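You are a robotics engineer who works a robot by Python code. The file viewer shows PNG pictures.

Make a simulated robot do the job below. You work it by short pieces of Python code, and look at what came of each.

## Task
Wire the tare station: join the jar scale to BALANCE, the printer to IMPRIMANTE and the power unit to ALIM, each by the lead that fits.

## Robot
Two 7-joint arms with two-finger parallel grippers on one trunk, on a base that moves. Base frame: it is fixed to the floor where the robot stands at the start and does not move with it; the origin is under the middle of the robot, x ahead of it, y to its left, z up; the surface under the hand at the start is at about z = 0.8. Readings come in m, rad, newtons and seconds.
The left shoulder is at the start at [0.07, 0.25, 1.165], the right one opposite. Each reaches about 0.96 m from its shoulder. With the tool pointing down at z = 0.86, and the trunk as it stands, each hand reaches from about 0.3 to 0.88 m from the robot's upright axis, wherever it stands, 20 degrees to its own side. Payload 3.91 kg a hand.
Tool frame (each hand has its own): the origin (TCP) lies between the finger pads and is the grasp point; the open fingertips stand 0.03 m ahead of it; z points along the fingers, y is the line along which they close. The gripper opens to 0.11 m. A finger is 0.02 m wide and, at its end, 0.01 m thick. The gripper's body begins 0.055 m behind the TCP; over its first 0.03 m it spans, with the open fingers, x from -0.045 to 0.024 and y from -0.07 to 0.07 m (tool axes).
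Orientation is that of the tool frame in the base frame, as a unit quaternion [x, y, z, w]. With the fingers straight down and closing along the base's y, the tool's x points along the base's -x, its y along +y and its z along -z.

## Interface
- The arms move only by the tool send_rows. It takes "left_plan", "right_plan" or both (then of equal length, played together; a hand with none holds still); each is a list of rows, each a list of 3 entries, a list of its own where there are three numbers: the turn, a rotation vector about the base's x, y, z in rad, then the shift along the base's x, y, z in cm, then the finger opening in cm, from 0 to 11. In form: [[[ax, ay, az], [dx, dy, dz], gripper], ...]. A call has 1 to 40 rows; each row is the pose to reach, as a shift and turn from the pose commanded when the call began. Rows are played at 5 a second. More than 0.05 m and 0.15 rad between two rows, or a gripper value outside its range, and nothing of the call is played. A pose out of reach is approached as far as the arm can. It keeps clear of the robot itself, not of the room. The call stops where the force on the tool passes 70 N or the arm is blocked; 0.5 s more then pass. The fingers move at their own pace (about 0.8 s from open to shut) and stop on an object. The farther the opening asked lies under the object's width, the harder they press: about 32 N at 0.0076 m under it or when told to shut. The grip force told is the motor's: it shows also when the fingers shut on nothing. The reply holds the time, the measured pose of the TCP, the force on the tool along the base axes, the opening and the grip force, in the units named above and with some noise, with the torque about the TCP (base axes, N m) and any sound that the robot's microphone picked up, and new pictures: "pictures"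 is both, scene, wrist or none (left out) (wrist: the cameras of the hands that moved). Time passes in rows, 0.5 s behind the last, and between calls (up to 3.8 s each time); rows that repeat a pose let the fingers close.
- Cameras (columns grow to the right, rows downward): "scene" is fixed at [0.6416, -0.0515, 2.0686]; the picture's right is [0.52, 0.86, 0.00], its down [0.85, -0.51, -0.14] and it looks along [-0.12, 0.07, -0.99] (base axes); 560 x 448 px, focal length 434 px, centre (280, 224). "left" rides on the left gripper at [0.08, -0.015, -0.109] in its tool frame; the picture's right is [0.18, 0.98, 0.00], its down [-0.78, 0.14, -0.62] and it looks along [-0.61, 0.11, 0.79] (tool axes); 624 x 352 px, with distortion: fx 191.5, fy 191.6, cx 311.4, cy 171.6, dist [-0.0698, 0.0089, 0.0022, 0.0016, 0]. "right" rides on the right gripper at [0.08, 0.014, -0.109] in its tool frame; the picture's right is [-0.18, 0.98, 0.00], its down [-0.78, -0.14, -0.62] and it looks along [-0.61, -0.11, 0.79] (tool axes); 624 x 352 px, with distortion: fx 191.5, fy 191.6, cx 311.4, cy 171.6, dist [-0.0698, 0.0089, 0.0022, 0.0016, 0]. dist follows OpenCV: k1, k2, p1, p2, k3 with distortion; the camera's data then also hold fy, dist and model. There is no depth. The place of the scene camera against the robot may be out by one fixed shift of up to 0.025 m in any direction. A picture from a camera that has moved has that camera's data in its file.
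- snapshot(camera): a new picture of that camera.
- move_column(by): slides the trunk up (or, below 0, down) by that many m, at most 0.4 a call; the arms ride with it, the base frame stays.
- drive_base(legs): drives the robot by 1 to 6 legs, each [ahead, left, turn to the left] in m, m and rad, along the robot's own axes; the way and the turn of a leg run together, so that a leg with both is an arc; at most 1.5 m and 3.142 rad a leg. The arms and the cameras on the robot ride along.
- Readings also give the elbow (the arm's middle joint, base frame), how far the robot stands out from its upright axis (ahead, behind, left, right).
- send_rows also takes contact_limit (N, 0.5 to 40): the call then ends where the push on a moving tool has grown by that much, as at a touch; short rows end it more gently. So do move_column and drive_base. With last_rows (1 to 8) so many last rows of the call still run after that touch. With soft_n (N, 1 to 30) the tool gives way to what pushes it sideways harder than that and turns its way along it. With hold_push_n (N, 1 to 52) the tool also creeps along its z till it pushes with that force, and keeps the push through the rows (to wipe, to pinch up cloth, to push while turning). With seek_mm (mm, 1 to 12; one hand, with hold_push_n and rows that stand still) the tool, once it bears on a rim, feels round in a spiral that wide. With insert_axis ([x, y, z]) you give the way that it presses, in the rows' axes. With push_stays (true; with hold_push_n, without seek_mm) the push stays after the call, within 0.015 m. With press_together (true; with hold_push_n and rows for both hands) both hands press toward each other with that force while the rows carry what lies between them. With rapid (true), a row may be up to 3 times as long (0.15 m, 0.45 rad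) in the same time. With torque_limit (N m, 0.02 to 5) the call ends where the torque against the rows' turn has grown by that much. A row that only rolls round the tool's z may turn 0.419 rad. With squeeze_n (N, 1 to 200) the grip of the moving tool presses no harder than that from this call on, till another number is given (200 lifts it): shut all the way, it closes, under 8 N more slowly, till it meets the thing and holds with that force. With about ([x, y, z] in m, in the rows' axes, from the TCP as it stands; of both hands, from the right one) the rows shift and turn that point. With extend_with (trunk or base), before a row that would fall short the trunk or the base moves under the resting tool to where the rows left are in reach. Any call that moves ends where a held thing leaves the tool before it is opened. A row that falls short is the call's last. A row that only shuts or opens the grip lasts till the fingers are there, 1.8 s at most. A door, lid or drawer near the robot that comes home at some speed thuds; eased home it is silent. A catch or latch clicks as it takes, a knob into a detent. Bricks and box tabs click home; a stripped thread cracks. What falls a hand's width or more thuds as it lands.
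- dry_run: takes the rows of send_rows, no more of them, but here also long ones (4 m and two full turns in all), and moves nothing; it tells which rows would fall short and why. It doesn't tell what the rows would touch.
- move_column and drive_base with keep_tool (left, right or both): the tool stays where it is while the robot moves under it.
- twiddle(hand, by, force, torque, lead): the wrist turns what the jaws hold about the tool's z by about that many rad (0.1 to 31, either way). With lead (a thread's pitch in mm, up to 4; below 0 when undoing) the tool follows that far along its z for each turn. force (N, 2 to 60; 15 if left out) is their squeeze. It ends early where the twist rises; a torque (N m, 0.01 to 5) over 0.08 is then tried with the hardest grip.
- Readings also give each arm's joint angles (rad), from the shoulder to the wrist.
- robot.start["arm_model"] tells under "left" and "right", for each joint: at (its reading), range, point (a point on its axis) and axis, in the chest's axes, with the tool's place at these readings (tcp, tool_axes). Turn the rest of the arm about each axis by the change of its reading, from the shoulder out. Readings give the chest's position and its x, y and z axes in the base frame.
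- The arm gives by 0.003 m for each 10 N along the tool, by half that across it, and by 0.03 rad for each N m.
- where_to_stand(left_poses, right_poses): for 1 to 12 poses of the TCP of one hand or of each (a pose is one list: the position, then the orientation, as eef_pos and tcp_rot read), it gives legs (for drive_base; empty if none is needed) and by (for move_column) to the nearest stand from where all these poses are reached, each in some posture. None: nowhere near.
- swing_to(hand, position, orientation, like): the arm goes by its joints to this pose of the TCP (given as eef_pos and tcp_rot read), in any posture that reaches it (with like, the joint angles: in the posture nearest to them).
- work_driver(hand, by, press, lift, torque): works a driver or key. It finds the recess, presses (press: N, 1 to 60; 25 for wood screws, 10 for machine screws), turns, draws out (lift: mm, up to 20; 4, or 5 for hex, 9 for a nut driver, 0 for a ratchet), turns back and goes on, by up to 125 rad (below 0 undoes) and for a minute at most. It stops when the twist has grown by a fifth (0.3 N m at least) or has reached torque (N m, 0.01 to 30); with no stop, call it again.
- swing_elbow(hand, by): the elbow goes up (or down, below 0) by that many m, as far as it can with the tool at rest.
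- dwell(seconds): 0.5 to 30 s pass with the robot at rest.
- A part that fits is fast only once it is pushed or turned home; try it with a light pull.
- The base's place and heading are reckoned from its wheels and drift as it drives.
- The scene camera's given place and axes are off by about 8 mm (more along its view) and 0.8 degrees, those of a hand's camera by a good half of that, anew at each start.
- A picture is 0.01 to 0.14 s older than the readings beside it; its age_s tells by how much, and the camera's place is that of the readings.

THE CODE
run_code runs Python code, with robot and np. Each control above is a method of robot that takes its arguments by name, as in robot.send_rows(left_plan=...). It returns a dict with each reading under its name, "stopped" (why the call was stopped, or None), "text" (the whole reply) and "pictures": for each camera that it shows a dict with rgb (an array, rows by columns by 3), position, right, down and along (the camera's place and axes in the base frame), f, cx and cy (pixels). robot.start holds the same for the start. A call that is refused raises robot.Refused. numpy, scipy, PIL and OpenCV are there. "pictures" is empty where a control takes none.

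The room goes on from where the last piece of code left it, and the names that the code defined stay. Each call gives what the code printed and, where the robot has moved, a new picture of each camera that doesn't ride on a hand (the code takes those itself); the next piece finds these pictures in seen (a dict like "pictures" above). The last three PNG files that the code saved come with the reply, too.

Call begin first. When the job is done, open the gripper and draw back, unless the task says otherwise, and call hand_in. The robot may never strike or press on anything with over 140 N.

Request:
begin()

```text
The code runs in /workdir/runs/start0.
time_s: 0.0
left_eef_pos: [0.4985, -0.0427, 1.1719]
left_tcp_rot: [0.0, 1.0, 0.001, -0.001]
left_wrist_force: [0.0, -0.7, -0.1]
left_wrist_torque: [0.0, 0.01, -0.01]
left_width: 0.11
left_gripper_force: 0.0
left_joint angles: [1.752, 0.19, -1.26, 1.649, -1.356, 1.895, -1.62]
left_elbow: [0.4576, 0.3059, 1.2415]
right_eef_pos: [0.3447, -0.4648, 1.1133]
right_tcp_rot: [-0.001, 1.0, 0.0, -0.002]
right_wrist_force: [-0.1, 0.3, 0.7]
right_wrist_torque: [0.0, -0.04, -0.04]
right_width: 0.1101
right_gripper_force: 0.0
right_joint angles: [-0.565, 1.471, 1.075, 2.243, 1.833, -2.014, 0.656]
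right_elbow: [0.0664, -0.6513, 1.1407]
trunk travel left (down, up): [-0.6, 0.34]
robot x, y, heading: [-0.0027, 0.0015, -0.003]
stands out: [0.547, 0.29, 0.375, 0.726]
chest position: [0.0035, -0.0021, 1.1653]
chest axes: [[1.0, 0.0, -0.003], [0.0, 1.0, 0.0018], [0.003, -0.0018, 1.0]]
at 0 s; pictures: scene
```

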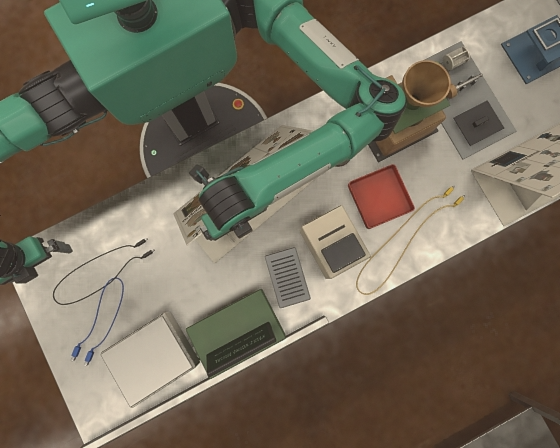

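```python
from PIL import Image
import cv2
print(robot.start.keys())
def save(p,name,s=2):
    im=Image.fromarray(np.asarray(p['rgb']).astype(np.uint8))
    im=im.resize((int(im.width*s),int(im.height*s)),Image.LANCZOS); im.save(name)
for c in ['scene','left','right']:
    r=robot.snapshot(camera=c)
    p=r['pictures'][c]
    print(c,{k:v for k,v in p.items() if k!='rgb'})
    save(p,c+'.png',2.5 if c=='scene' else 2)
print(robot.start['arm_model'])
```

```text
dict_keys(['stopped', 'text', 'time_s', 'left_eef_pos', 'left_tcp_rot', 'left_wrist_force', 'left_wrist_torque', 'left_width', 'left_gripper_force', 'left_joint angles', 'left_elbow', 'right_eef_pos', 'right_tcp_rot', 'right_wrist_force', 'right_wrist_torque', 'right_width', 'right_gripper_force', 'right_joint angles', 'right_elbow', 'trunk travel left (down, up)', 'robot x, y, heading', 'stands out', 'chest position', 'chest axes', 'pictures', 'arm_model'])
scene {'position': array([ 0.6416, -0.0515,  2.0686]), 'right': array([0.5176, 0.8556, 0.    ]), 'down': array([ 0.8476, -0.5128, -0.1367]), 'along': array([-0.1169,  0.0707, -0.9906]), 'f': 433.7, 'cx': 280.0, 'cy': 224.0, 'age_s': 0.088}
left {'position': array([ 0.4179, -0.0576,  1.2822]), 'right': array([-0.1779,  0.9841,  0.001 ]), 'down': array([0.7759, 0.1397, 0.6152]), 'along': array([ 0.6052,  0.1103, -0.7883]), 'f': 191.5, 'cx': 311.4, 'cy': 171.6, 'fy': 191.6, 'dist': array([-0.0698,  0.0089,  0.0022,  0.0016,  0.    ]), 'model': 'radial', 'age_s': 0.108}
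right {'position': array([ 0.2635, -0.4483,  1.2233]), 'right': array([1.782e-01, 9.840e-01, 2.000e-04]), 'down': array([ 0.7772, -0.1408,  0.6134]), 'along': array([ 0.6036, -0.1092, -0.7898]), 'f': 191.5, 'cx': 311.4, 'cy': 171.6, 'fy': 191.6, 'dist': array([-0.0698,  0.0089,  0.0022,  0.0016,  0.    ]), 'model': 'radial', 'age_s': 0.094}
{'left': {'at': [1.75266, 0.19094, -1.25943, 1.64916, -1.35682, 1.89455, -1.62036], 'range': [[-1.15192, 2.96706], [-0.40143, 2.56563], [-2.56563, 2.56563], [0.03491, 2.51327], [-2.86234, 2.86234], [-2.00713, 2.00713], [-3.00197, 3.00197]], 'point': [[0.0665, 0.1765, 0.0002], [0.0665, 0.2521, 0.0001], [0.1823, 0.275, 0.0217], [0.4549, 0.3095, 0.0788], [0.4798, 0.1998, 0.1209], [0.4912, -0.0382, 0.2017], [0.4915, -0.0383, 0.1467]], 'axis': [[0.0, -1.0, 0.0018], [-0.1838, 0.0018, 0.983], [-0.9651, -0.1901, -0.1801], [0.2321, -0.3024, -0.9245], [-0.0454, 0.946, -0.3209], [0.9988, 0.0496, 0.0049], [-0.005, 0.0026, 1.0]], 'slides': [False, False, False, False, False, False, False], 'tcp': [0.4921, -0.0387, 0.0117], 'tool_axes': [[-1.0, -0.0001, -0.005], [-0.0001, 1.0, -0.0026], [0.005, -0.0026, -1.0]]}, 'right': {'at': [-0.56584, 1.47201, 1.07512, 2.24292, 1.83329, -2.01481, 0.65677], 'range': [[-1.15192, 2.96706], [-0.40143, 2.56563], [-2.56563, 2.56563], [0.03491, 2.51327], [-2.86234, 2.86234], [-2.00713, 2.00713], [-3.00197, 3.00197]], 'point': [[0.0665, -0.1723, 0.0008], [0.0665, -0.2479, 0.001], [0.0602, -0.3673, -0.0088], [0.0628, -0.6477, -0.0219], [0.1573, -0.5989, 0.034], [0.3366, -0.4599, 0.1426], [0.3369, -0.4601, 0.0876]], 'axis': [[0.0, -1.0, 0.0018], [-0.8458, 0.001, 0.5336], [-0.0526, -0.9953, -0.0815], [-0.4914, -0.0453, 0.8697], [0.713, 0.5525, 0.4316], [0.6105, -0.792, 0.0053], [0.005, -0.0029, -1.0]], 'slides': [False, False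, False, False, False, False, False], 'tcp': [0.3376, -0.4604, -0.0474], 'tool_axes': [[-1.0, -0.0001, -0.005], [0.0, 1.0, -0.0029], [0.005, -0.0029, -1.0]]}}
at 0 s; pictures: scene.png, left.png, right.png
```

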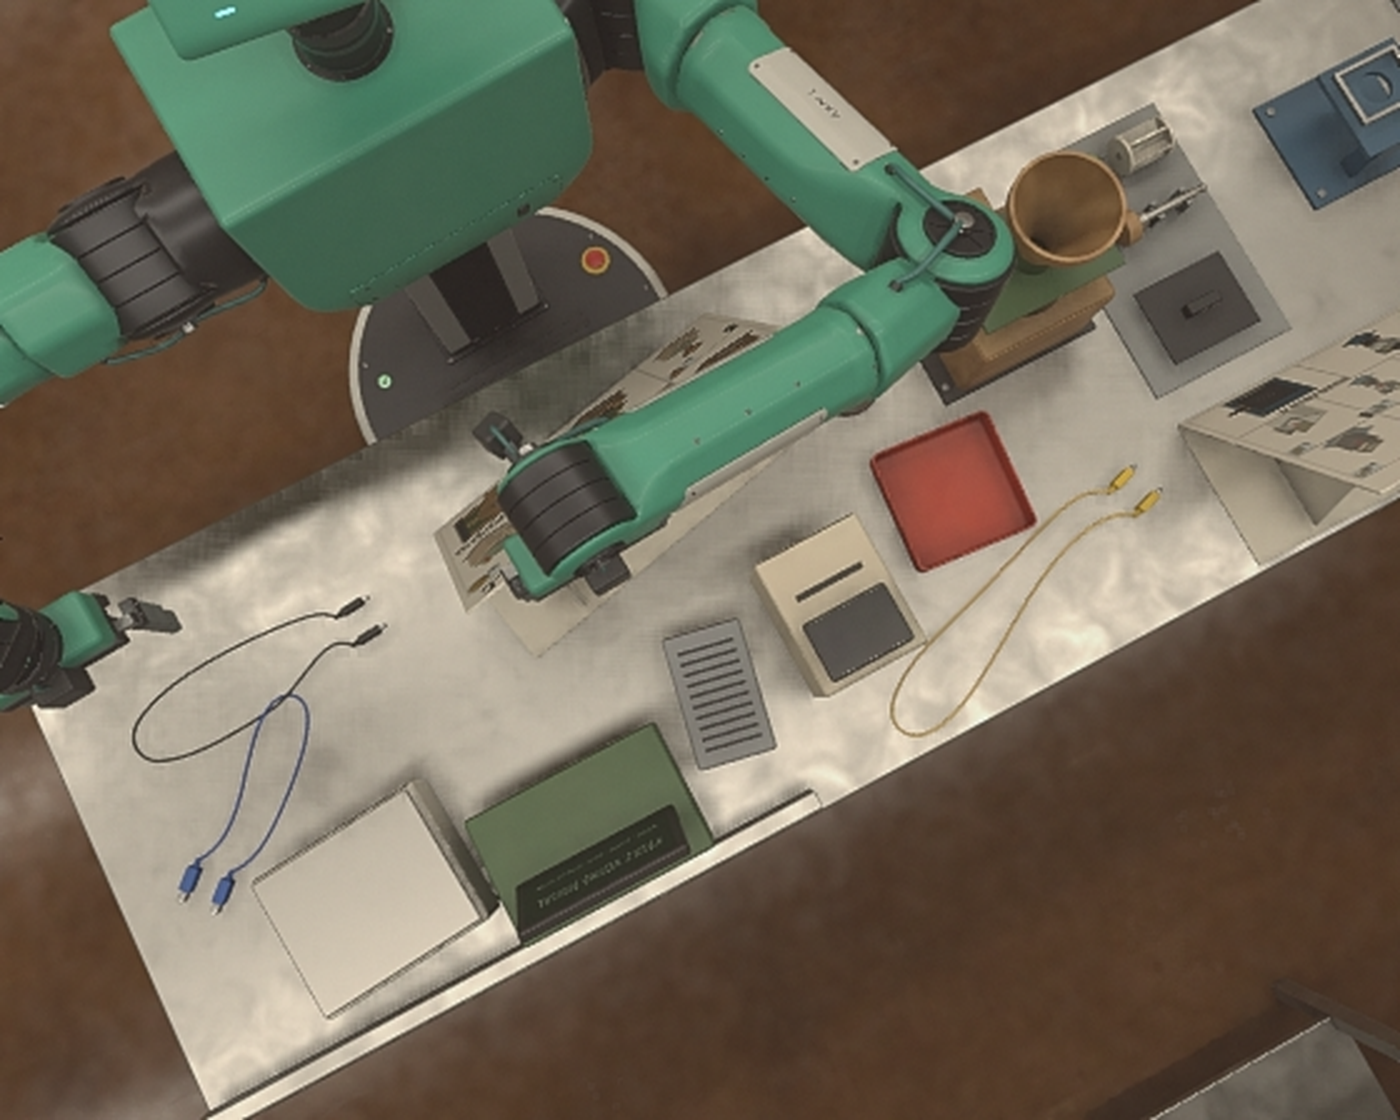

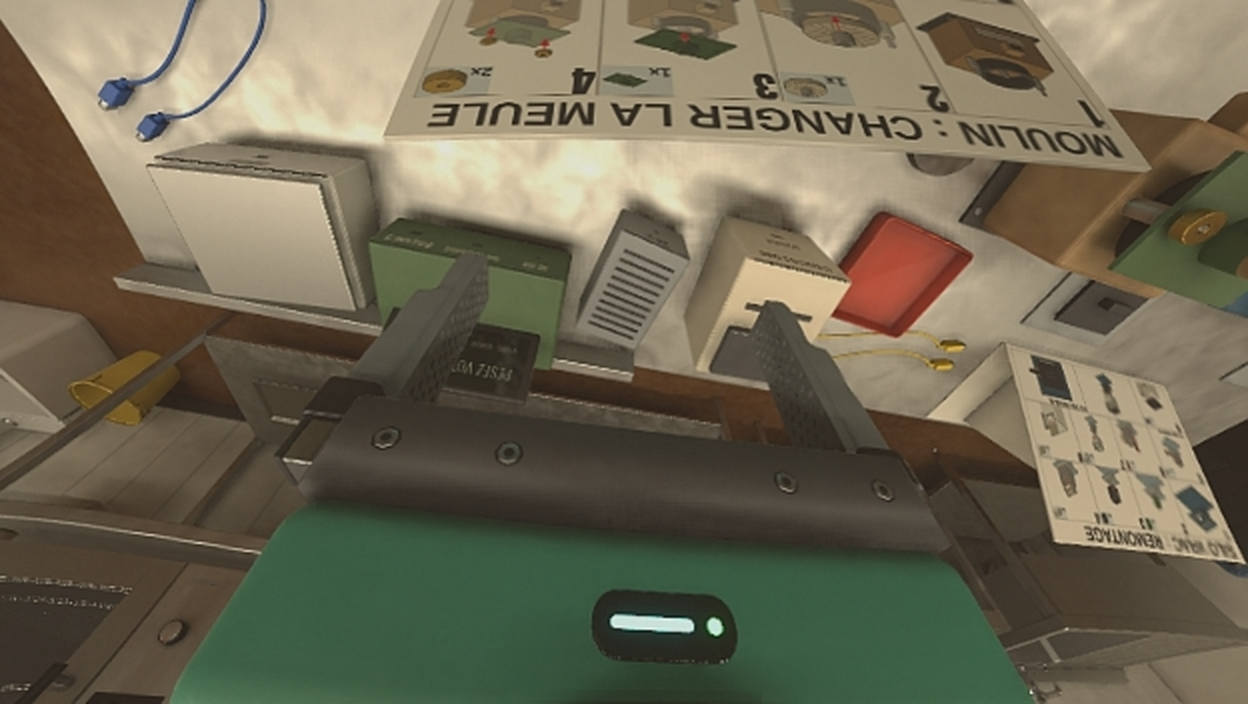

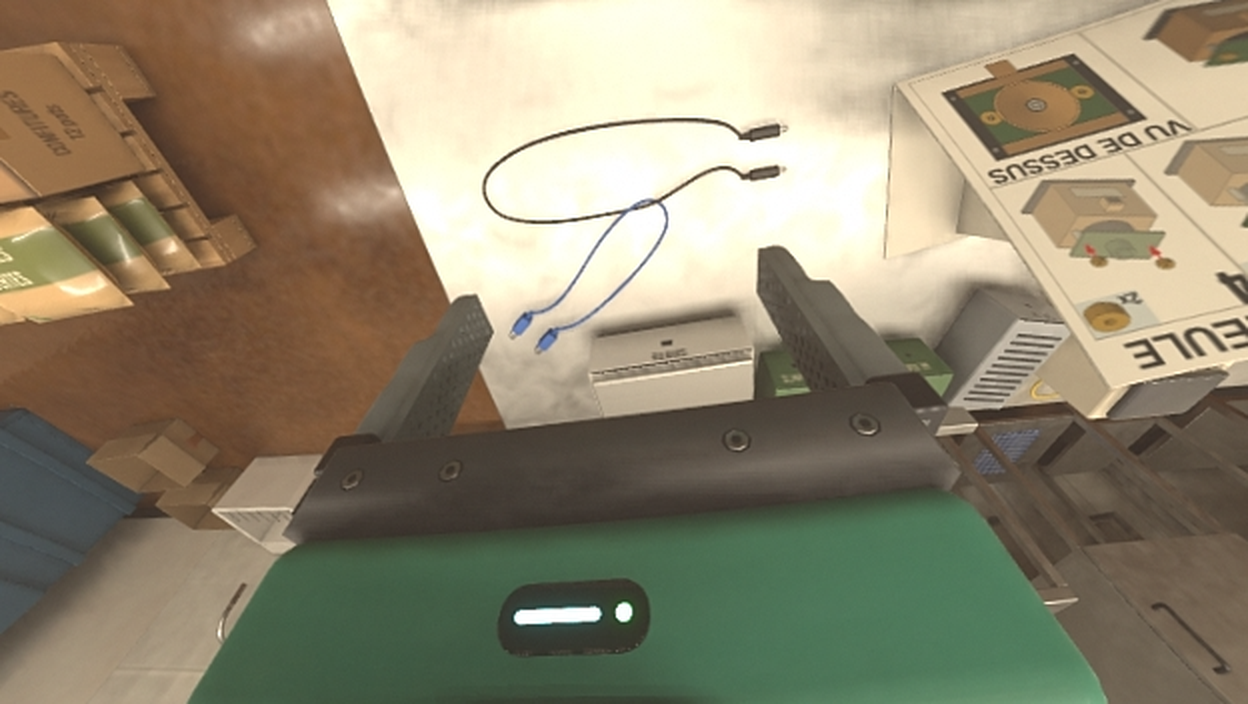

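```python
from scipy.spatial.transform import Rotation as Rot
np.set_printoptions(precision=4,suppress=True,linewidth=150)
def KD(p):
    K=np.array([[p['f'],0,p['cx']],[0,p.get('fy',p['f']),p['cy']],[0,0,1.]])
    return K,np.array(p.get('dist',np.zeros(5)),float)
def RC(p): return np.array([p['right'],p['down'],p['along']]).T
def ray(p,u,v):
    K,D=KD(p)
    n=cv2.undistortPointsIter(np.array([[[u,v]]],float),K,D,None,None,(cv2.TERM_CRITERIA_COUNT|cv2.TERM_CRITERIA_EPS,100,1e-9))[0,0]
    d=RC(p)@np.array([n[0],n[1],1.]); return d/np.linalg.norm(d)
def onz(p,u,v,z):
    d=ray(p,u,v); o=np.array(p['position']); return o+d*(z-o[2])/d[2]
def proj(p,X):
    K,D=KD(p); X=np.atleast_2d(X)
    c=(X-np.array(p['position']))@RC(p)
    return cv2.projectPoints(c.astype(float),np.zeros(3),np.zeros(3),K,D)[0][:,0,:]
def tri(obs):
    A=np.zeros((3,3));b=np.zeros(3)
    for p,u,v in obs:
        d=ray(p,u,v);M=np.eye(3)-np.outer(d,d);A+=M;b+=M@np.array(p['position'])
    X=np.linalg.solve(A,b)
    return X,[ (proj(p,X)[0]-[u,v]).round(1) for p,u,v in obs]
S0=robot.snapshot(camera='scene')['pictures']['scene']
L0=robot.snapshot(camera='left')['pictures']['left']
R0=robot.snapshot(camera='right')['pictures']['right']
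for n,(u,v) in dict(black1=(352,606),black2=(370,636),blue1=(189,880),blue2=(224,890),y1=(1123,478),y2=(1149,501),tc1=(35,710),tc2=(208,1110),te=(810,230),te2=(1260,565),signfoot=(540,655)).items():
    print(n,onz(S0,u/2.5,v/2.5,0.8))
print(tri([(S0,352/2.5,606/2.5),(R0,763/2,133/2)]))
print(tri([(S0,189/2.5,880/2.5),(R0,522/2,324/2),(L0,116/2,93/2)]))
print(tri([(S0,224/2.5,890/2.5),(R0,547/2,340/2),(L0,153/2,125/2)]))
print(tri([(S0,1123/2.5,478/2.5),(L0,950/2,346/2)]))
print('sign',tri([(S0,468/2.5,610/2.5),(L0,385/2,135/2),(R0,1088/2,417/2)]))
print('sign low',tri([(S0,434/2.5,530/2.5),(R0,895/2,85/2)]))
print('green top FL',tri([(S0,467/2.5,822/2.5),(L0,370/2,241/2)]))
print('green top FR',tri([(S0,655/2.5,724/2.5),(L0,570/2,277/2)]))
print('psu top',tri([(S0,664/2.5,636/2.5),(L0,621/2,228/2)]),tri([(S0,738/2.5,619/2.5),(L0,689/2,260/2)]))
print('prn top',tri([(S0,755/2.5,568/2.5),(L0,745/2,257/2)]),tri([(S0,853/2.5,514/2.5),(L0,850/2,282/2)]))
print('scale top',tri([(S0,253/2.5,883/2.5),(L0,147/2,165/2)]),tri([(S0,405/2.5,790/2.5),(L0,322/2,182/2)]))
```

```text
black1 [ 0.327  -0.3388  0.8   ]
black2 [ 0.3689 -0.3377  0.8   ]
blue1 [ 0.5054 -0.6469  0.8   ]
blue2 [ 0.5357 -0.6181  0.8   ]
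y1 [0.6687 0.5222 0.8   ]
y2 [0.7078 0.5329 0.8   ]
tc1 [ 0.2431 -0.7112  0.8   ]
tc2 [ 0.7352 -0.7429  0.8   ]
te [0.2107 0.3677 0.8   ]
te2 [0.8391 0.6015 0.8   ]
signfoot [ 0.491  -0.1787  0.8   ]
(array([ 0.3389, -0.3314,  0.84  ]), [array([-0.2,  0.9]), array([ 0.9, -1.3])])
(array([ 0.5176, -0.6299,  0.8153]), [array([4.9, 1.5]), array([-0.9, -0.8]), array([-7.7, -4.3])])
(array([ 0.5472, -0.6026,  0.8165]), [array([4.2, 1.7]), array([-0.1, -1.1]), array([-6.9, -3.5])])
(array([0.6695, 0.5019, 0.8417]), [array([-0.1,  0.8]), array([ 0.8, -0.3])])
sign (array([ 0.4683, -0.1839,  1.0763]), [array([4.2, 4.7]), array([-15. ,  -1.4]), array([ 10.9, -10. ])])
sign low (array([ 0.3133, -0.211 ,  0.8343]), [array([0.1, 2.4]), array([ 2.8, -3.9])])
green top FL (array([ 0.6212, -0.315 ,  0.8904]), [array([4.3, 0.3]), array([-5.1, -2.9])])
green top FR (array([ 0.6301, -0.0899,  0.8984]), [array([ 3.5, -2. ]), array([-4.7, -0.7])])
psu top (array([ 0.5554, -0.0393,  0.9224]), [array([ 1.5, -1.1]), array([-2.6, -0.1])]) (array([0.5791, 0.0368, 0.9183]), [array([ 1.1, -1.4]), array([-2.3,  0.3])])
prn top (array([0.5459, 0.074 , 0.9663]), [array([ 0.6, -1.2]), array([-1.9,  0.5])]) (array([0.5513, 0.1886, 0.9621]), [array([ 0.1, -0.3]), array([-0.4,  0.2])])
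scale top (array([ 0.5632, -0.5397,  0.8932]), [array([4.3, 2. ]), array([-7. , -5.1])]) (array([ 0.5603, -0.3559,  0.8876]), [array([4.7, 1.1]), array([-6.1, -4.5])])
at 0 s; pictures: none, as the robot has not moved
```

```python
import pickle
last={}
def upd(r):
    global last
    last=r; return r
upd(robot.snapshot(camera='scene'))
print(last.keys())
def state():
    return last
upd(robot.dwell(seconds=0.5))
grip={'left':11.,'right':11.}
def pose(h,r=None):
    r=r or last
    return np.array(r[h+'_eef_pos'],float),Rot.from_quat(r[h+'_tcp_rot'])
Rdown=Rot.from_quat([0,1,0,0])
def ori(yaw=0,tilt=0,roll=0):
    # yaw: heading of 'forward' (deg); tilt: fingers point forward by this angle
    return Rot.from_euler('z',yaw,degrees=True)*Rot.from_euler('x',roll,degrees=True)*Rot.from_euler('y',-tilt,degrees=True)*Rdown
def mkrows(h,P,R=None,g=None,step=0.025,astep=0.09,hold=0):
    p0,r0=pose(h)
    if P is None: P=p0
    if R is None: R=r0
    d=np.array(P)-p0; rv=(R*r0.inv()).as_rotvec()
    n=int(max(1,np.ceil(np.linalg.norm(d)/step),np.ceil(np.linalg.norm(rv)/astep)))
    n=min(n,40-hold)
    g=grip[h] if g is None else g
    rows=[[list(map(float,rv*k/n)),list(map(float,d*100*k/n)),float(g)] for k in range(1,n+1)]
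    return rows+[rows[-1]]*hold
def brief(h,r=None):
    r=r or last
    p,R=pose(h,r)
    print(h,'t',r['time_s'],'pos',p,'z',R.apply([0,0,1]).round(3),'y',R.apply([0,1,0]).round(3),'F',r[h+'_wrist_force'],'T',r[h+'_wrist_torque'],'w',r[h+'_width'],'gf',r[h+'_gripper_force'],'stop',r['stopped'])
def go(h,P=None,R=None,g=None,step=0.025,astep=0.09,hold=0,quiet=False,**kw):
    rows=mkrows(h,P,R,g,step,astep,hold)
    if g is not None: grip[h]=g
    r=upd(robot.send_rows(**{h+'_plan':rows},**kw))
    if not quiet or r['stopped']: brief(h)
    return r
def dry(h,P,R=None):
    rows=mkrows(h,P,R)
    r=robot.dry_run(**{h+'_plan':rows}); print(r['text'])
pics={}
def snap(c,name,s=2,flip=None):
    p=robot.snapshot(camera=c)['pictures'][c]
    if c!='scene':
        p['tcp']=pose(c)
    pics[name]=p
    if s: save(p,name+'.png',s)
    return p
pics.update(S0=S0,L0=L0,R0=R0)
dry('left',[0.5,0.2,1.25],ori(0,-25))
```

```text
dict_keys(['stopped', 'text', 'taken', 'pictures'])
every row is in reach
at 1 s; pictures: scene
```

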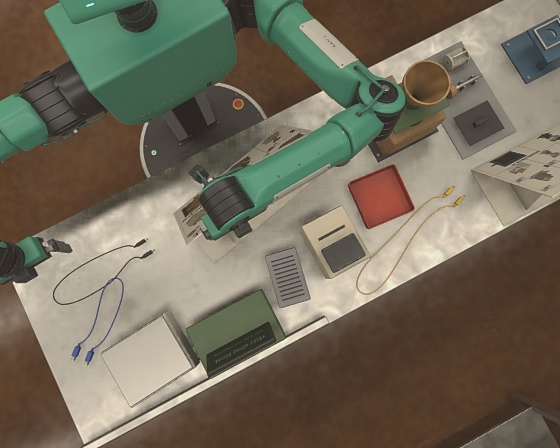

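```python
upd(robot.move_column(by=0.08)); brief('left'); brief('right')
go('left',[0.56,-0.04,1.25],ori(0,-20)); snap('left','l1')
print(last['left_elbow'])
go('left',[0.56,0.15,1.25],ori(0,-20)); snap('left','l2')
print(last['left_elbow'])
```

```text
left t 2.0 pos [ 0.4998 -0.043   1.252 ] z [-0.004  0.002 -1.   ] y [0.    1.    0.002] F [-0.1, 0.3, -0.4] T [0.0, 0.01, 0.02] w 0.11 gf 0.1 stop None
right t 2.0 pos [ 0.3442 -0.4645  1.192 ] z [-0.006  0.002 -1.   ] y [-0.002  1.     0.002] F [0.2, 0.0, 0.4] T [0.01, 0.0, -0.04] w 0.1101 gf 0.1 stop None
left t 3.8 pos [ 0.5588 -0.0382  1.2506] z [-0.339 -0.003 -0.941] y [ 0.003  1.    -0.005] F [-0.2, 0.0, 0.1] T [-0.02, 0.01, -0.01] w 0.11 gf 0.1 stop None
[0.454, 0.2878, 1.3561]
left t 5.9 pos [0.5602 0.1498 1.2509] z [-0.341  0.001 -0.94 ] y [-0.006  1.     0.003] F [-1.4, 0.8, 0.6] T [-0.01, 0.03, -0.02] w 0.11 gf 0.0 stop None
[0.3947, 0.4419, 1.3853]
at 6 s; pictures: scene, l1.png, l2.png
```

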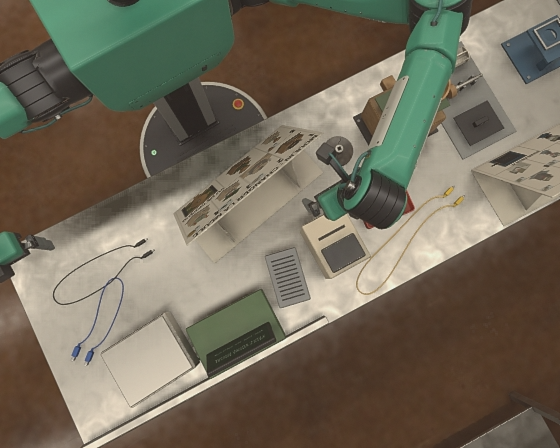

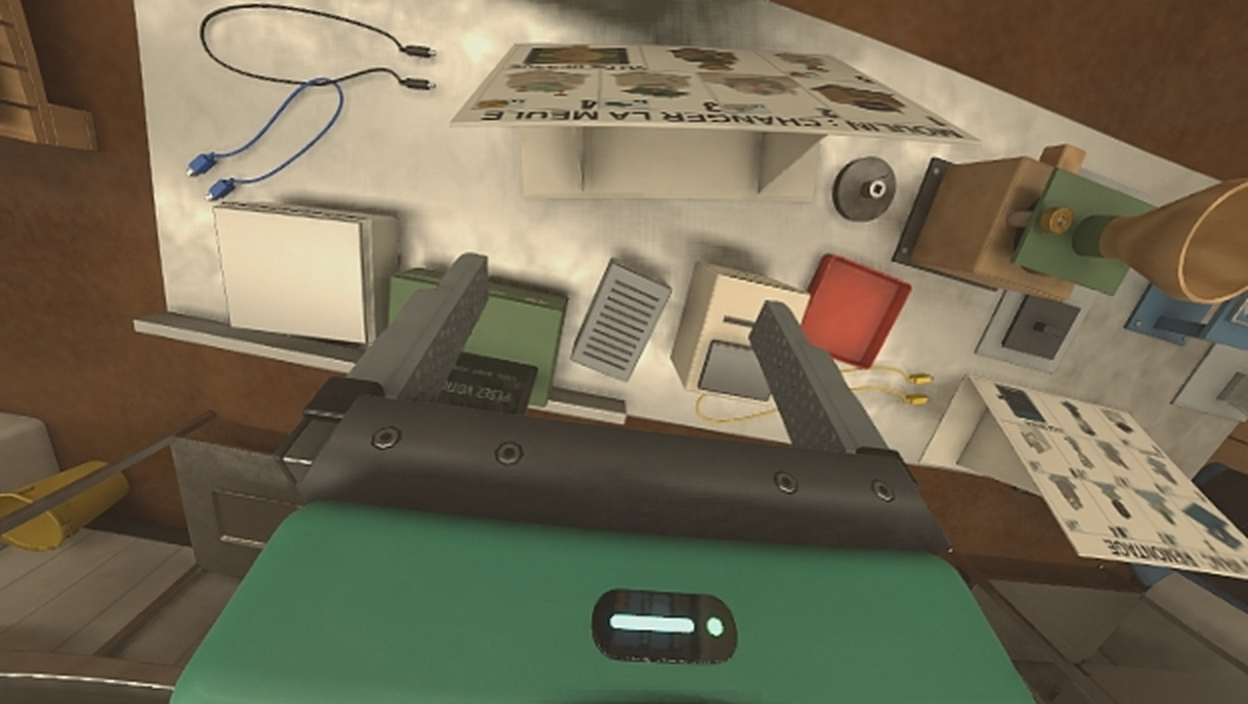

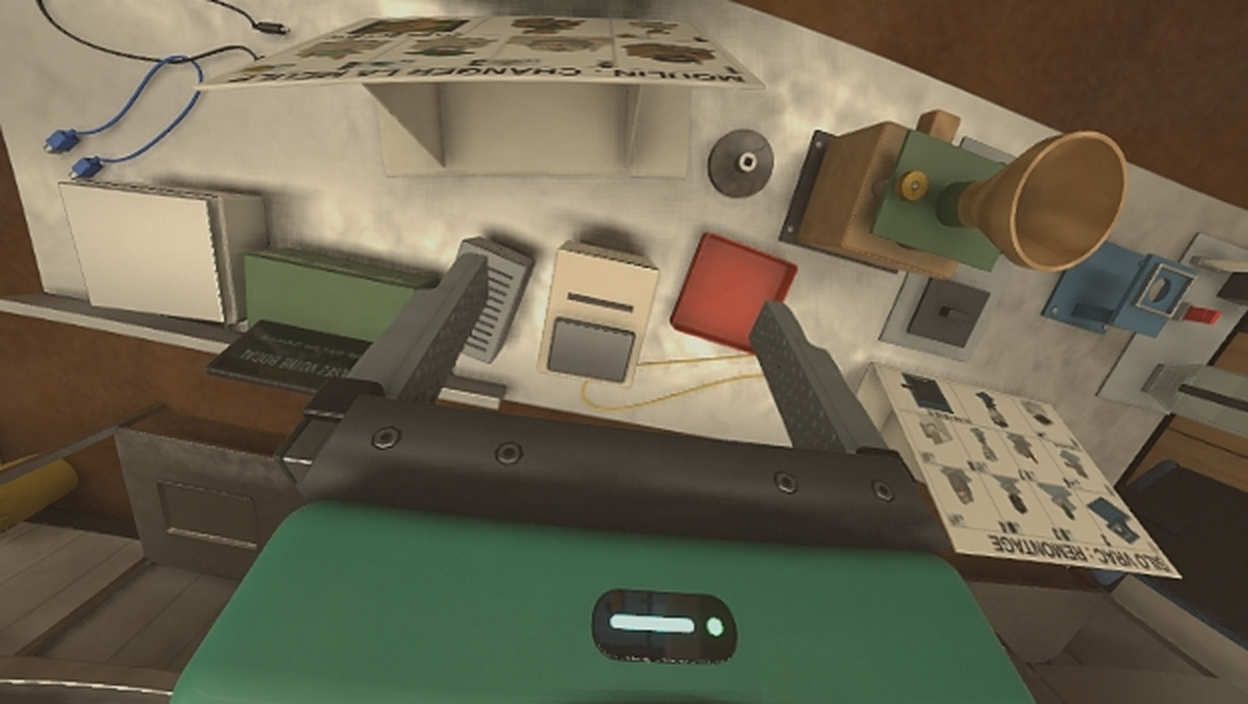

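```python
l1,l2=pics['l1'],pics['l2']
S1=snap('scene','s1',2.5)
def T(name,*o,s=2):
    X,e=tri([(p,(u+0.5)/s-0.5,(v+0.5)/s-0.5) for p,u,v in o]); print(name,X,[list(x) for x in e]); return X
T('sign top R',(L0,385,135),(l1,450,126),(l2,196,90))
T('sign top L',(L0,1147,170),(l1,979,141),(l2,764,89))
T('sign bot R',(l1,515,44),(l2,347,16))
T('sign bot L',(l1,829,54),(l2,692,19))
T('base R',(l1,523,197),(l2,384,177))
T('base L',(l1,811,202),(l2,687,178))
T('gusset R',(l1,583,191),(l2,444,167))
T('gusset L',(l1,759,193),(l2,628,166))
T('psu',(L0,621,228),(l1,612,259),(l2,461,240))
T('psu2',(L0,689,260),(l1,671,288),(l2,533,263))
T('psu3',(L0,633,349),(l1,627,381),(l2,489,362))
T('prn',(L0,745,257),(l1,719,274),(l2,557,250))
T('prn2',(L0,850,282),(l1,809,295),(l2,659,270))
T('green',(L0,370,241),(l1,390,276),(l2,245,254))
T('green2',(L0,570,277),(l1,566,310))
T('scale',(L0,147,165),(l1,214,207),(l2,59,183))
T('scale2',(L0,322,182),(l1,359,222),(l2,206,200))
T('scale3',(L0,358,308),(l1,364,341),(l2,222,324))
T('blue1',(L0,116,93),(l1,202,163),(l2,62,141))
T('blue2',(L0,153,125),(l1,221,188),(l2,87,166))
T('yel1',(L0,950,346),(l1,920,379))
T('yel2',(L0,940,365),(l1,915,399))
T('black1',(l1,419,51),(l2,271,28))
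T('funnel',(l1,1213,240),(l2,1066,201))
T('burr',(l1,877,188),(l2,748,161))
T('disp',(l2,205,370),(L0,440,395))
```

```text
sign top R [ 0.4712 -0.1758  1.0622] [[np.float64(0.7), np.float64(0.6)], [np.float64(-0.6), np.float64(0.6)], [np.float64(0.0), np.float64(-1.1)]]
sign top L [0.4036 0.2412 1.0694] [[np.float64(-0.9), np.float64(-0.1)], [np.float64(-0.2), np.float64(1.5)], [np.float64(0.4), np.float64(-1.8)]]
sign bot R [ 0.3435 -0.1805  0.8727] [[np.float64(-0.0), np.float64(0.5)], [np.float64(-0.1), np.float64(-0.6)]]
sign bot L [0.2531 0.2138 0.8156] [[np.float64(-0.0), np.float64(0.1)], [np.float64(0.0), np.float64(-0.1)]]
base R [ 0.5106 -0.1658  0.8073] [[np.float64(-0.1), np.float64(0.8)], [np.float64(-0.0), np.float64(-0.8)]]
base L [0.4424 0.2525 0.7986] [[np.float64(-0.1), np.float64(0.4)], [np.float64(0.1), np.float64(-0.4)]]
gusset R [ 0.4874 -0.0838  0.8072] [[np.float64(-0.0), np.float64(0.1)], [np.float64(0.0), np.float64(-0.1)]]
gusset L [0.4452 0.1656 0.8097] [[np.float64(0.1), np.float64(-0.1)], [np.float64(-0.0), np.float64(0.2)]]
psu [ 0.5716 -0.0314  0.8762] [[np.float64(0.3), np.float64(-0.1)], [np.float64(-0.3), np.float64(1.5)], [np.float64(-0.0), np.float64(-1.4)]]
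psu2 [0.5952 0.0567 0.865 ] [[np.float64(1.3), np.float64(-1.9)], [np.float64(0.5), np.float64(0.4)], [np.float64(-1.5), np.float64(1.3)]]
psu3 [0.7348 0.0156 0.8772] [[np.float64(0.8), np.float64(-0.1)], [np.float64(-0.6), np.float64(0.1)], [np.float64(-0.2), np.float64(0.1)]]
prn [0.5613 0.0953 0.9249] [[np.float64(0.5), np.float64(0.5)], [np.float64(-0.9), np.float64(0.6)], [np.float64(0.4), np.float64(-1.0)]]
prn2 [0.5659 0.2166 0.9259] [[np.float64(0.1), np.float64(0.2)], [np.float64(-0.3), np.float64(0.1)], [np.float64(0.2), np.float64(-0.3)]]
green [ 0.634  -0.316   0.8737] [[np.float64(-0.2), np.float64(-0.4)], [np.float64(0.4), np.float64(0.3)], [np.float64(-0.3), np.float64(0.0)]]
green2 [ 0.6462 -0.0818  0.8683] [[np.float64(-0.1), np.float64(-0.0)], [np.float64(0.1), np.float64(0.0)]]
scale [ 0.5747 -0.5406  0.8832] [[np.float64(0.5), np.float64(-0.3)], [np.float64(-0.0), np.float64(0.3)], [np.float64(-0.7), np.float64(-0.2)]]
scale2 [ 0.5694 -0.3503  0.8835] [[np.float64(-0.8), np.float64(0.1)], [np.float64(0.3), np.float64(0.4)], [np.float64(0.4), np.float64(-0.4)]]
scale3 [ 0.7291 -0.349   0.8819] [[np.float64(-1.0), np.float64(0.3)], [np.float64(0.3), np.float64(1.0)], [np.float64(0.8), np.float64(-1.1)]]
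blue1 [ 0.5248 -0.6273  0.806 ] [[np.float64(0.4), np.float64(-0.4)], [np.float64(0.2), np.float64(0.6)], [np.float64(-0.9), np.float64(-0.5)]]
blue2 [ 0.555  -0.6035  0.8038] [[np.float64(0.1), np.float64(-0.5)], [np.float64(0.4), np.float64(0.2)], [np.float64(-0.8), np.float64(0.1)]]
yel1 [0.6864 0.5366 0.8131] [[np.float64(0.6), np.float64(0.0)], [np.float64(-0.5), np.float64(0.1)]]
yel2 [0.7219 0.5375 0.8201] [[np.float64(0.2), np.float64(0.0)], [np.float64(-0.1), np.float64(0.1)]]
black1 [ 0.3476 -0.3191  0.8086] [[np.float64(0.0), np.float64(0.5)], [np.float64(-0.1), np.float64(-0.6)]]
funnel [0.4196 0.5593 1.0559] [[np.float64(0.3), np.float64(-0.3)], [np.float64(-0.3), np.float64(0.4)]]
burr [0.4111 0.3198 0.8432] [[np.float64(-0.2), np.float64(0.5)], [np.float64(0.1), np.float64(-0.5)]]
disp [ 0.69   -0.1814  1.0597] [[np.float64(9.2), np.float64(-5.6)], [np.float64(-6.1), np.float64(7.2)]]
at 6 s; pictures: s1.png
```

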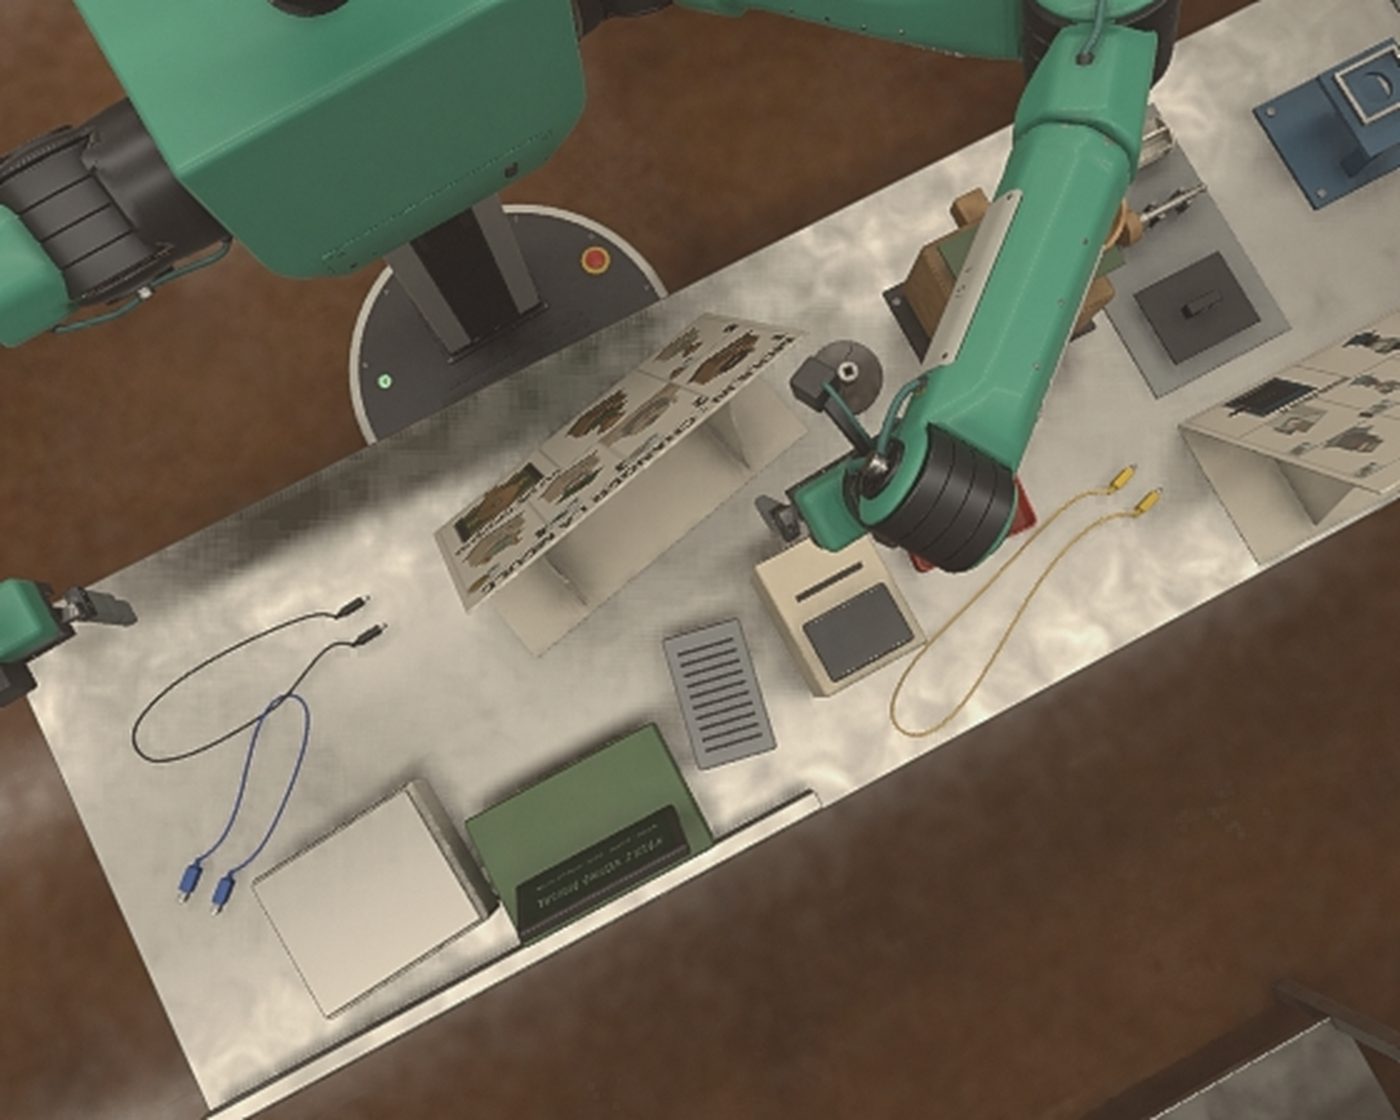

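```python
def snapn(c,name,n=4,s=2):
    ps=[robot.snapshot(camera=c)['pictures'][c] for i in range(n)]
    p=dict(ps[-1]); p['rgb']=np.mean([q['rgb'].astype(np.float32) for q in ps],0)
    for k in ['position','right','down','along']: p[k]=np.mean([q[k] for q in ps],0)
    p['sd']=np.std([q['position'] for q in ps],0)
    if c!='scene': p['tcp']=pose(c)
    pics[name]=p
    if s: save(p,name+'.png',s)
    return p
def crop(p,u,v,w=60,h=40,s=10,name='crop',gain=1.0,rot=False,grid=True,marks=None):
    u0=int(round(u-w/2));v0=int(round(v-h/2))
    img=np.asarray(p['rgb'],np.float32)
    M=np.array([[s,0,-u0*s+ (s-1)/2],[0,s,-v0*s+(s-1)/2]],float)
    out=cv2.warpAffine(img,M,(w*s,h*s),flags=cv2.INTER_LANCZOS4)
    if gain=='auto':
        lo,hi=np.percentile(out,[0.2,99.5]); out=(np.clip((out-lo)/(hi-lo),0,1)**0.8)*255
    else: out=out*gain
    out=np.ascontiguousarray(np.clip(out,0,255).astype(np.uint8))
    if marks is not None:
        for m in np.atleast_2d(marks):
            x,y=M@[m[0],m[1],1]; cv2.drawMarker(out,(int(round(x)),int(round(y))),(255,0,0),cv2.MARKER_CROSS,9,1)
    if rot: out=np.ascontiguousarray(out[::-1,::-1])
    elif grid:
        st=10 if w<=130 else 20
        for uu in range((u0//st+1)*st,u0+w,st):
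            x=int((uu-u0)*s+(s-1)/2); cv2.line(out,(x,0),(x,8),(0,255,255),1); cv2.putText(out,str(uu),(x-12,20),0,0.4,(0,255,255),1)
        for vv in range((v0//st+1)*st,v0+h,st):
            y=int((vv-v0)*s+(s-1)/2); cv2.line(out,(0,y),(8,y),(0,255,255),1); cv2.putText(out,str(vv),(10,y+4),0,0.4,(0,255,255),1)
    if name: Image.fromarray(out).save(name+'.png')
    return out
dry('right',[0.5,-0.40,0.95],ori(0,15))
go('right',[0.5,-0.40,0.97],ori(0,15)); print(last['right_elbow'],last['right_joint angles'])
p=snapn('right','r1'); print(p['sd'])
```

```text
every row is in reach
right t 9.3 pos [ 0.5    -0.3986  0.9699] z [ 0.258  0.002 -0.966] y [0.002 1.    0.002] F [-1.1, 0.2, 0.4] T [0.02, 0.02, -0.01] w 0.1101 gf 0.0 stop None
[0.2018, -0.6201, 1.3247] [-0.909, 1.937, 0.524, 2.112, 1.316, -0.923, 0.922]
[0. 0. 0.]
at 9 s; pictures: scene, r1.png
```

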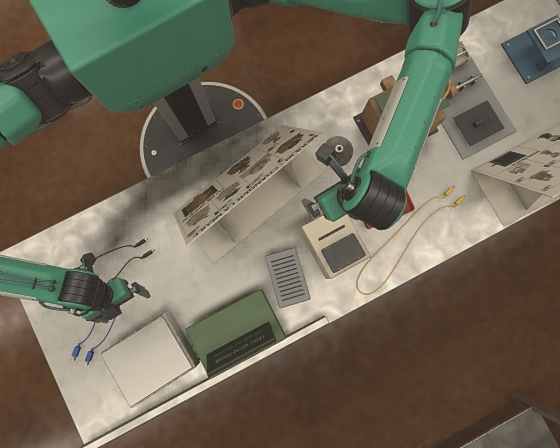

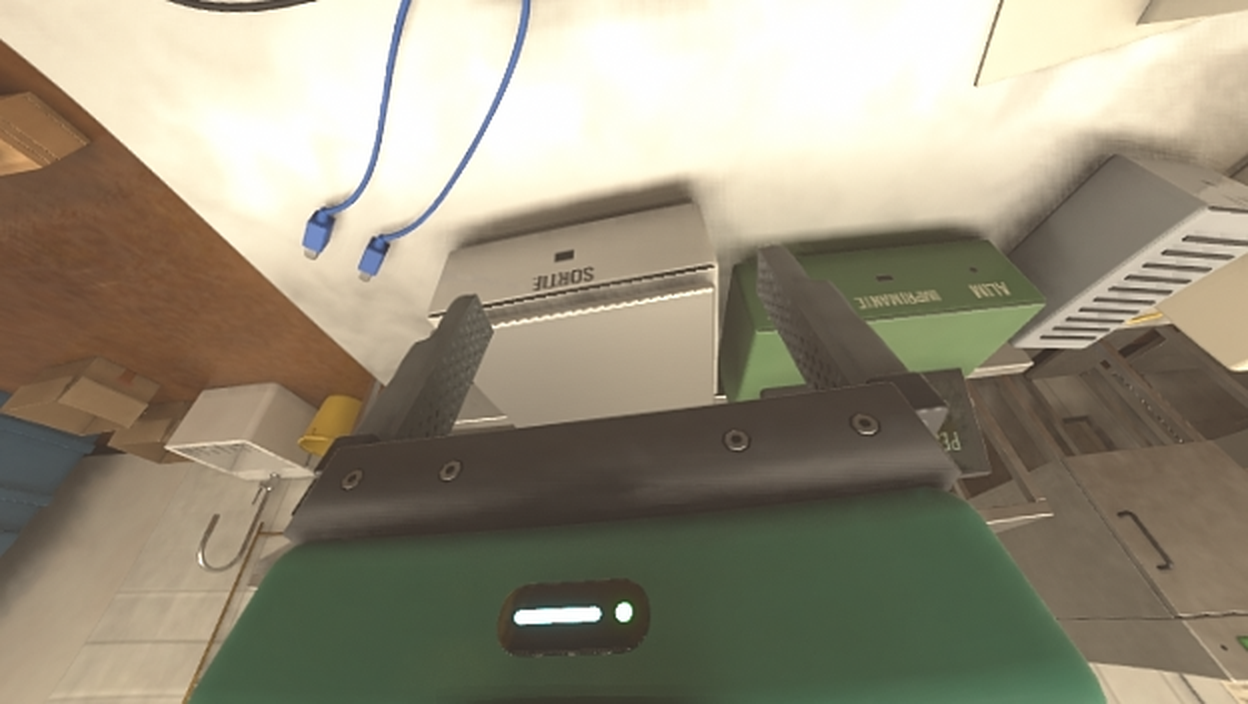

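```python
go('right',[0.515,-0.445,0.86],ori(0,35)); print(last['right_elbow'],last['right_joint angles'])
p=snapn('right','r2')
crop(p,311,160,120,80,9,'c1')
```

```text
right t 10.8 pos [ 0.5141 -0.4444  0.8602] z [ 0.578  0.002 -0.816] y [-0.001  1.     0.002] F [0.4, 0.3, 0.1] T [-0.01, -0.01, -0.01] w 0.1101 gf 0.1 stop None
[0.2205, -0.6165, 1.2906] [-1.143, 1.962, 0.333, 2.018, 0.302, -0.543, 1.686]
at 11 s; pictures: scene, r2.png, c1.png
```

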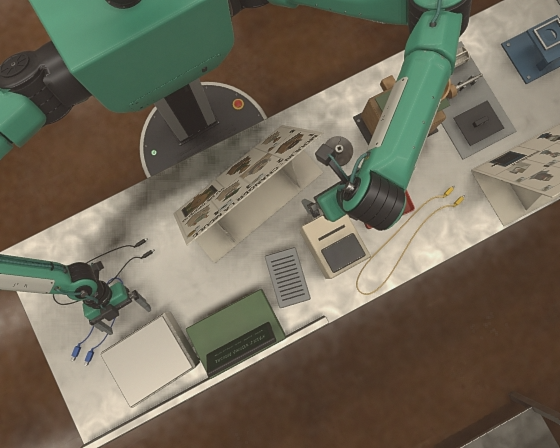

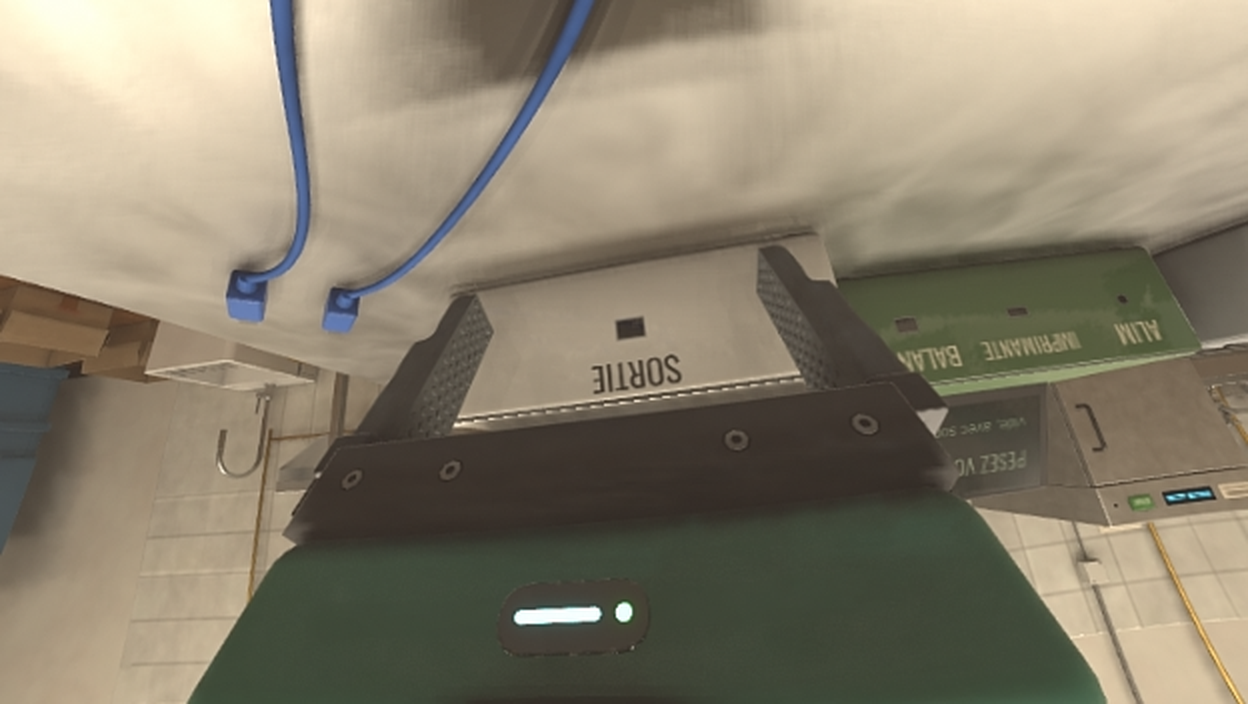

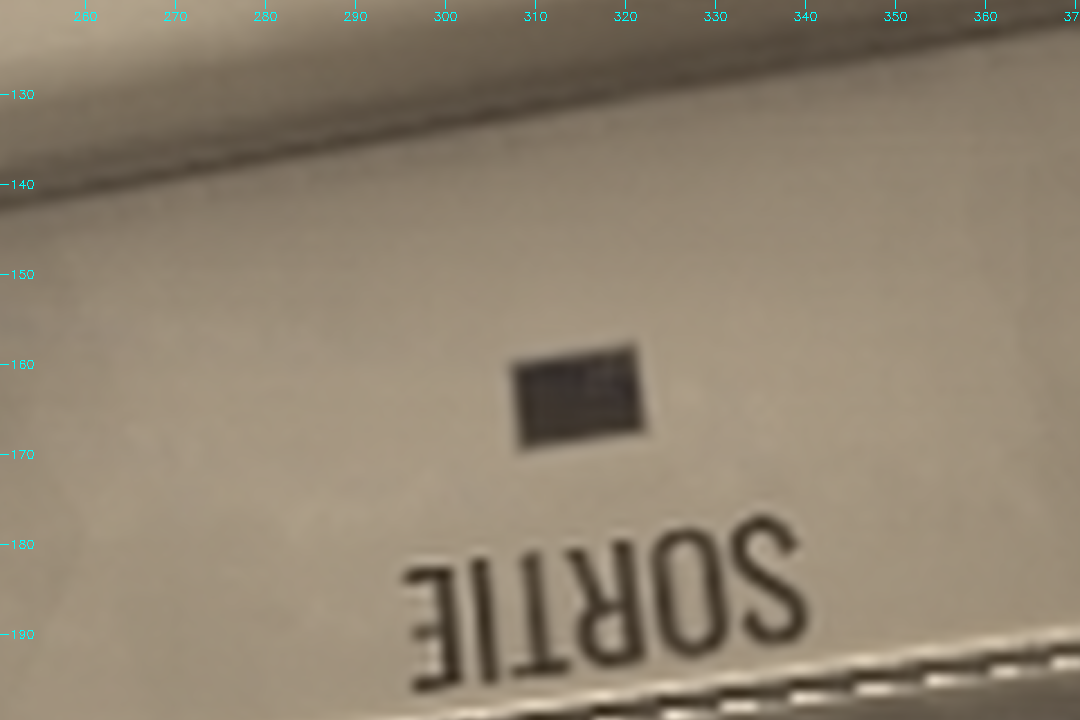

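```python
go('right',[0.50,-0.40,0.90],ori(10,30))
go('right',[0.57,-0.255,0.875],ori(22,32)); print(last['right_elbow'],last['right_joint angles'])
p=snapn('right','r3')
crop(p,370,160,240,110,5,'c1')
```

```text
right t 12.0 pos [ 0.5018 -0.4006  0.9007] z [ 0.496  0.085 -0.864] y [-0.171  0.985 -0.001] F [-0.7, 0.2, -0.2] T [0.03, 0.02, -0.03] w 0.1101 gf 0.1 stop None
right t 14.1 pos [ 0.554  -0.2686  0.8801] z [ 0.497  0.127 -0.858] y [-0.294  0.955 -0.028] F [-2.9, -1.2, 1.4] T [-0.05, 0.05, -0.2] w 0.11 gf 0.1 stop stopped in row 7 (right hand): the force on the tool passed its limit at 94 N (the readings are from after the stop); the commanded pose is now the measured one
[0.3876, -0.4639, 1.3678] [-1.15, 2.566, 0.314, 2.044, 0.302, -0.515, 2.019]
at 14 s; hardest force stop 94 N; pictures: scene, r3.png, c1.png
```

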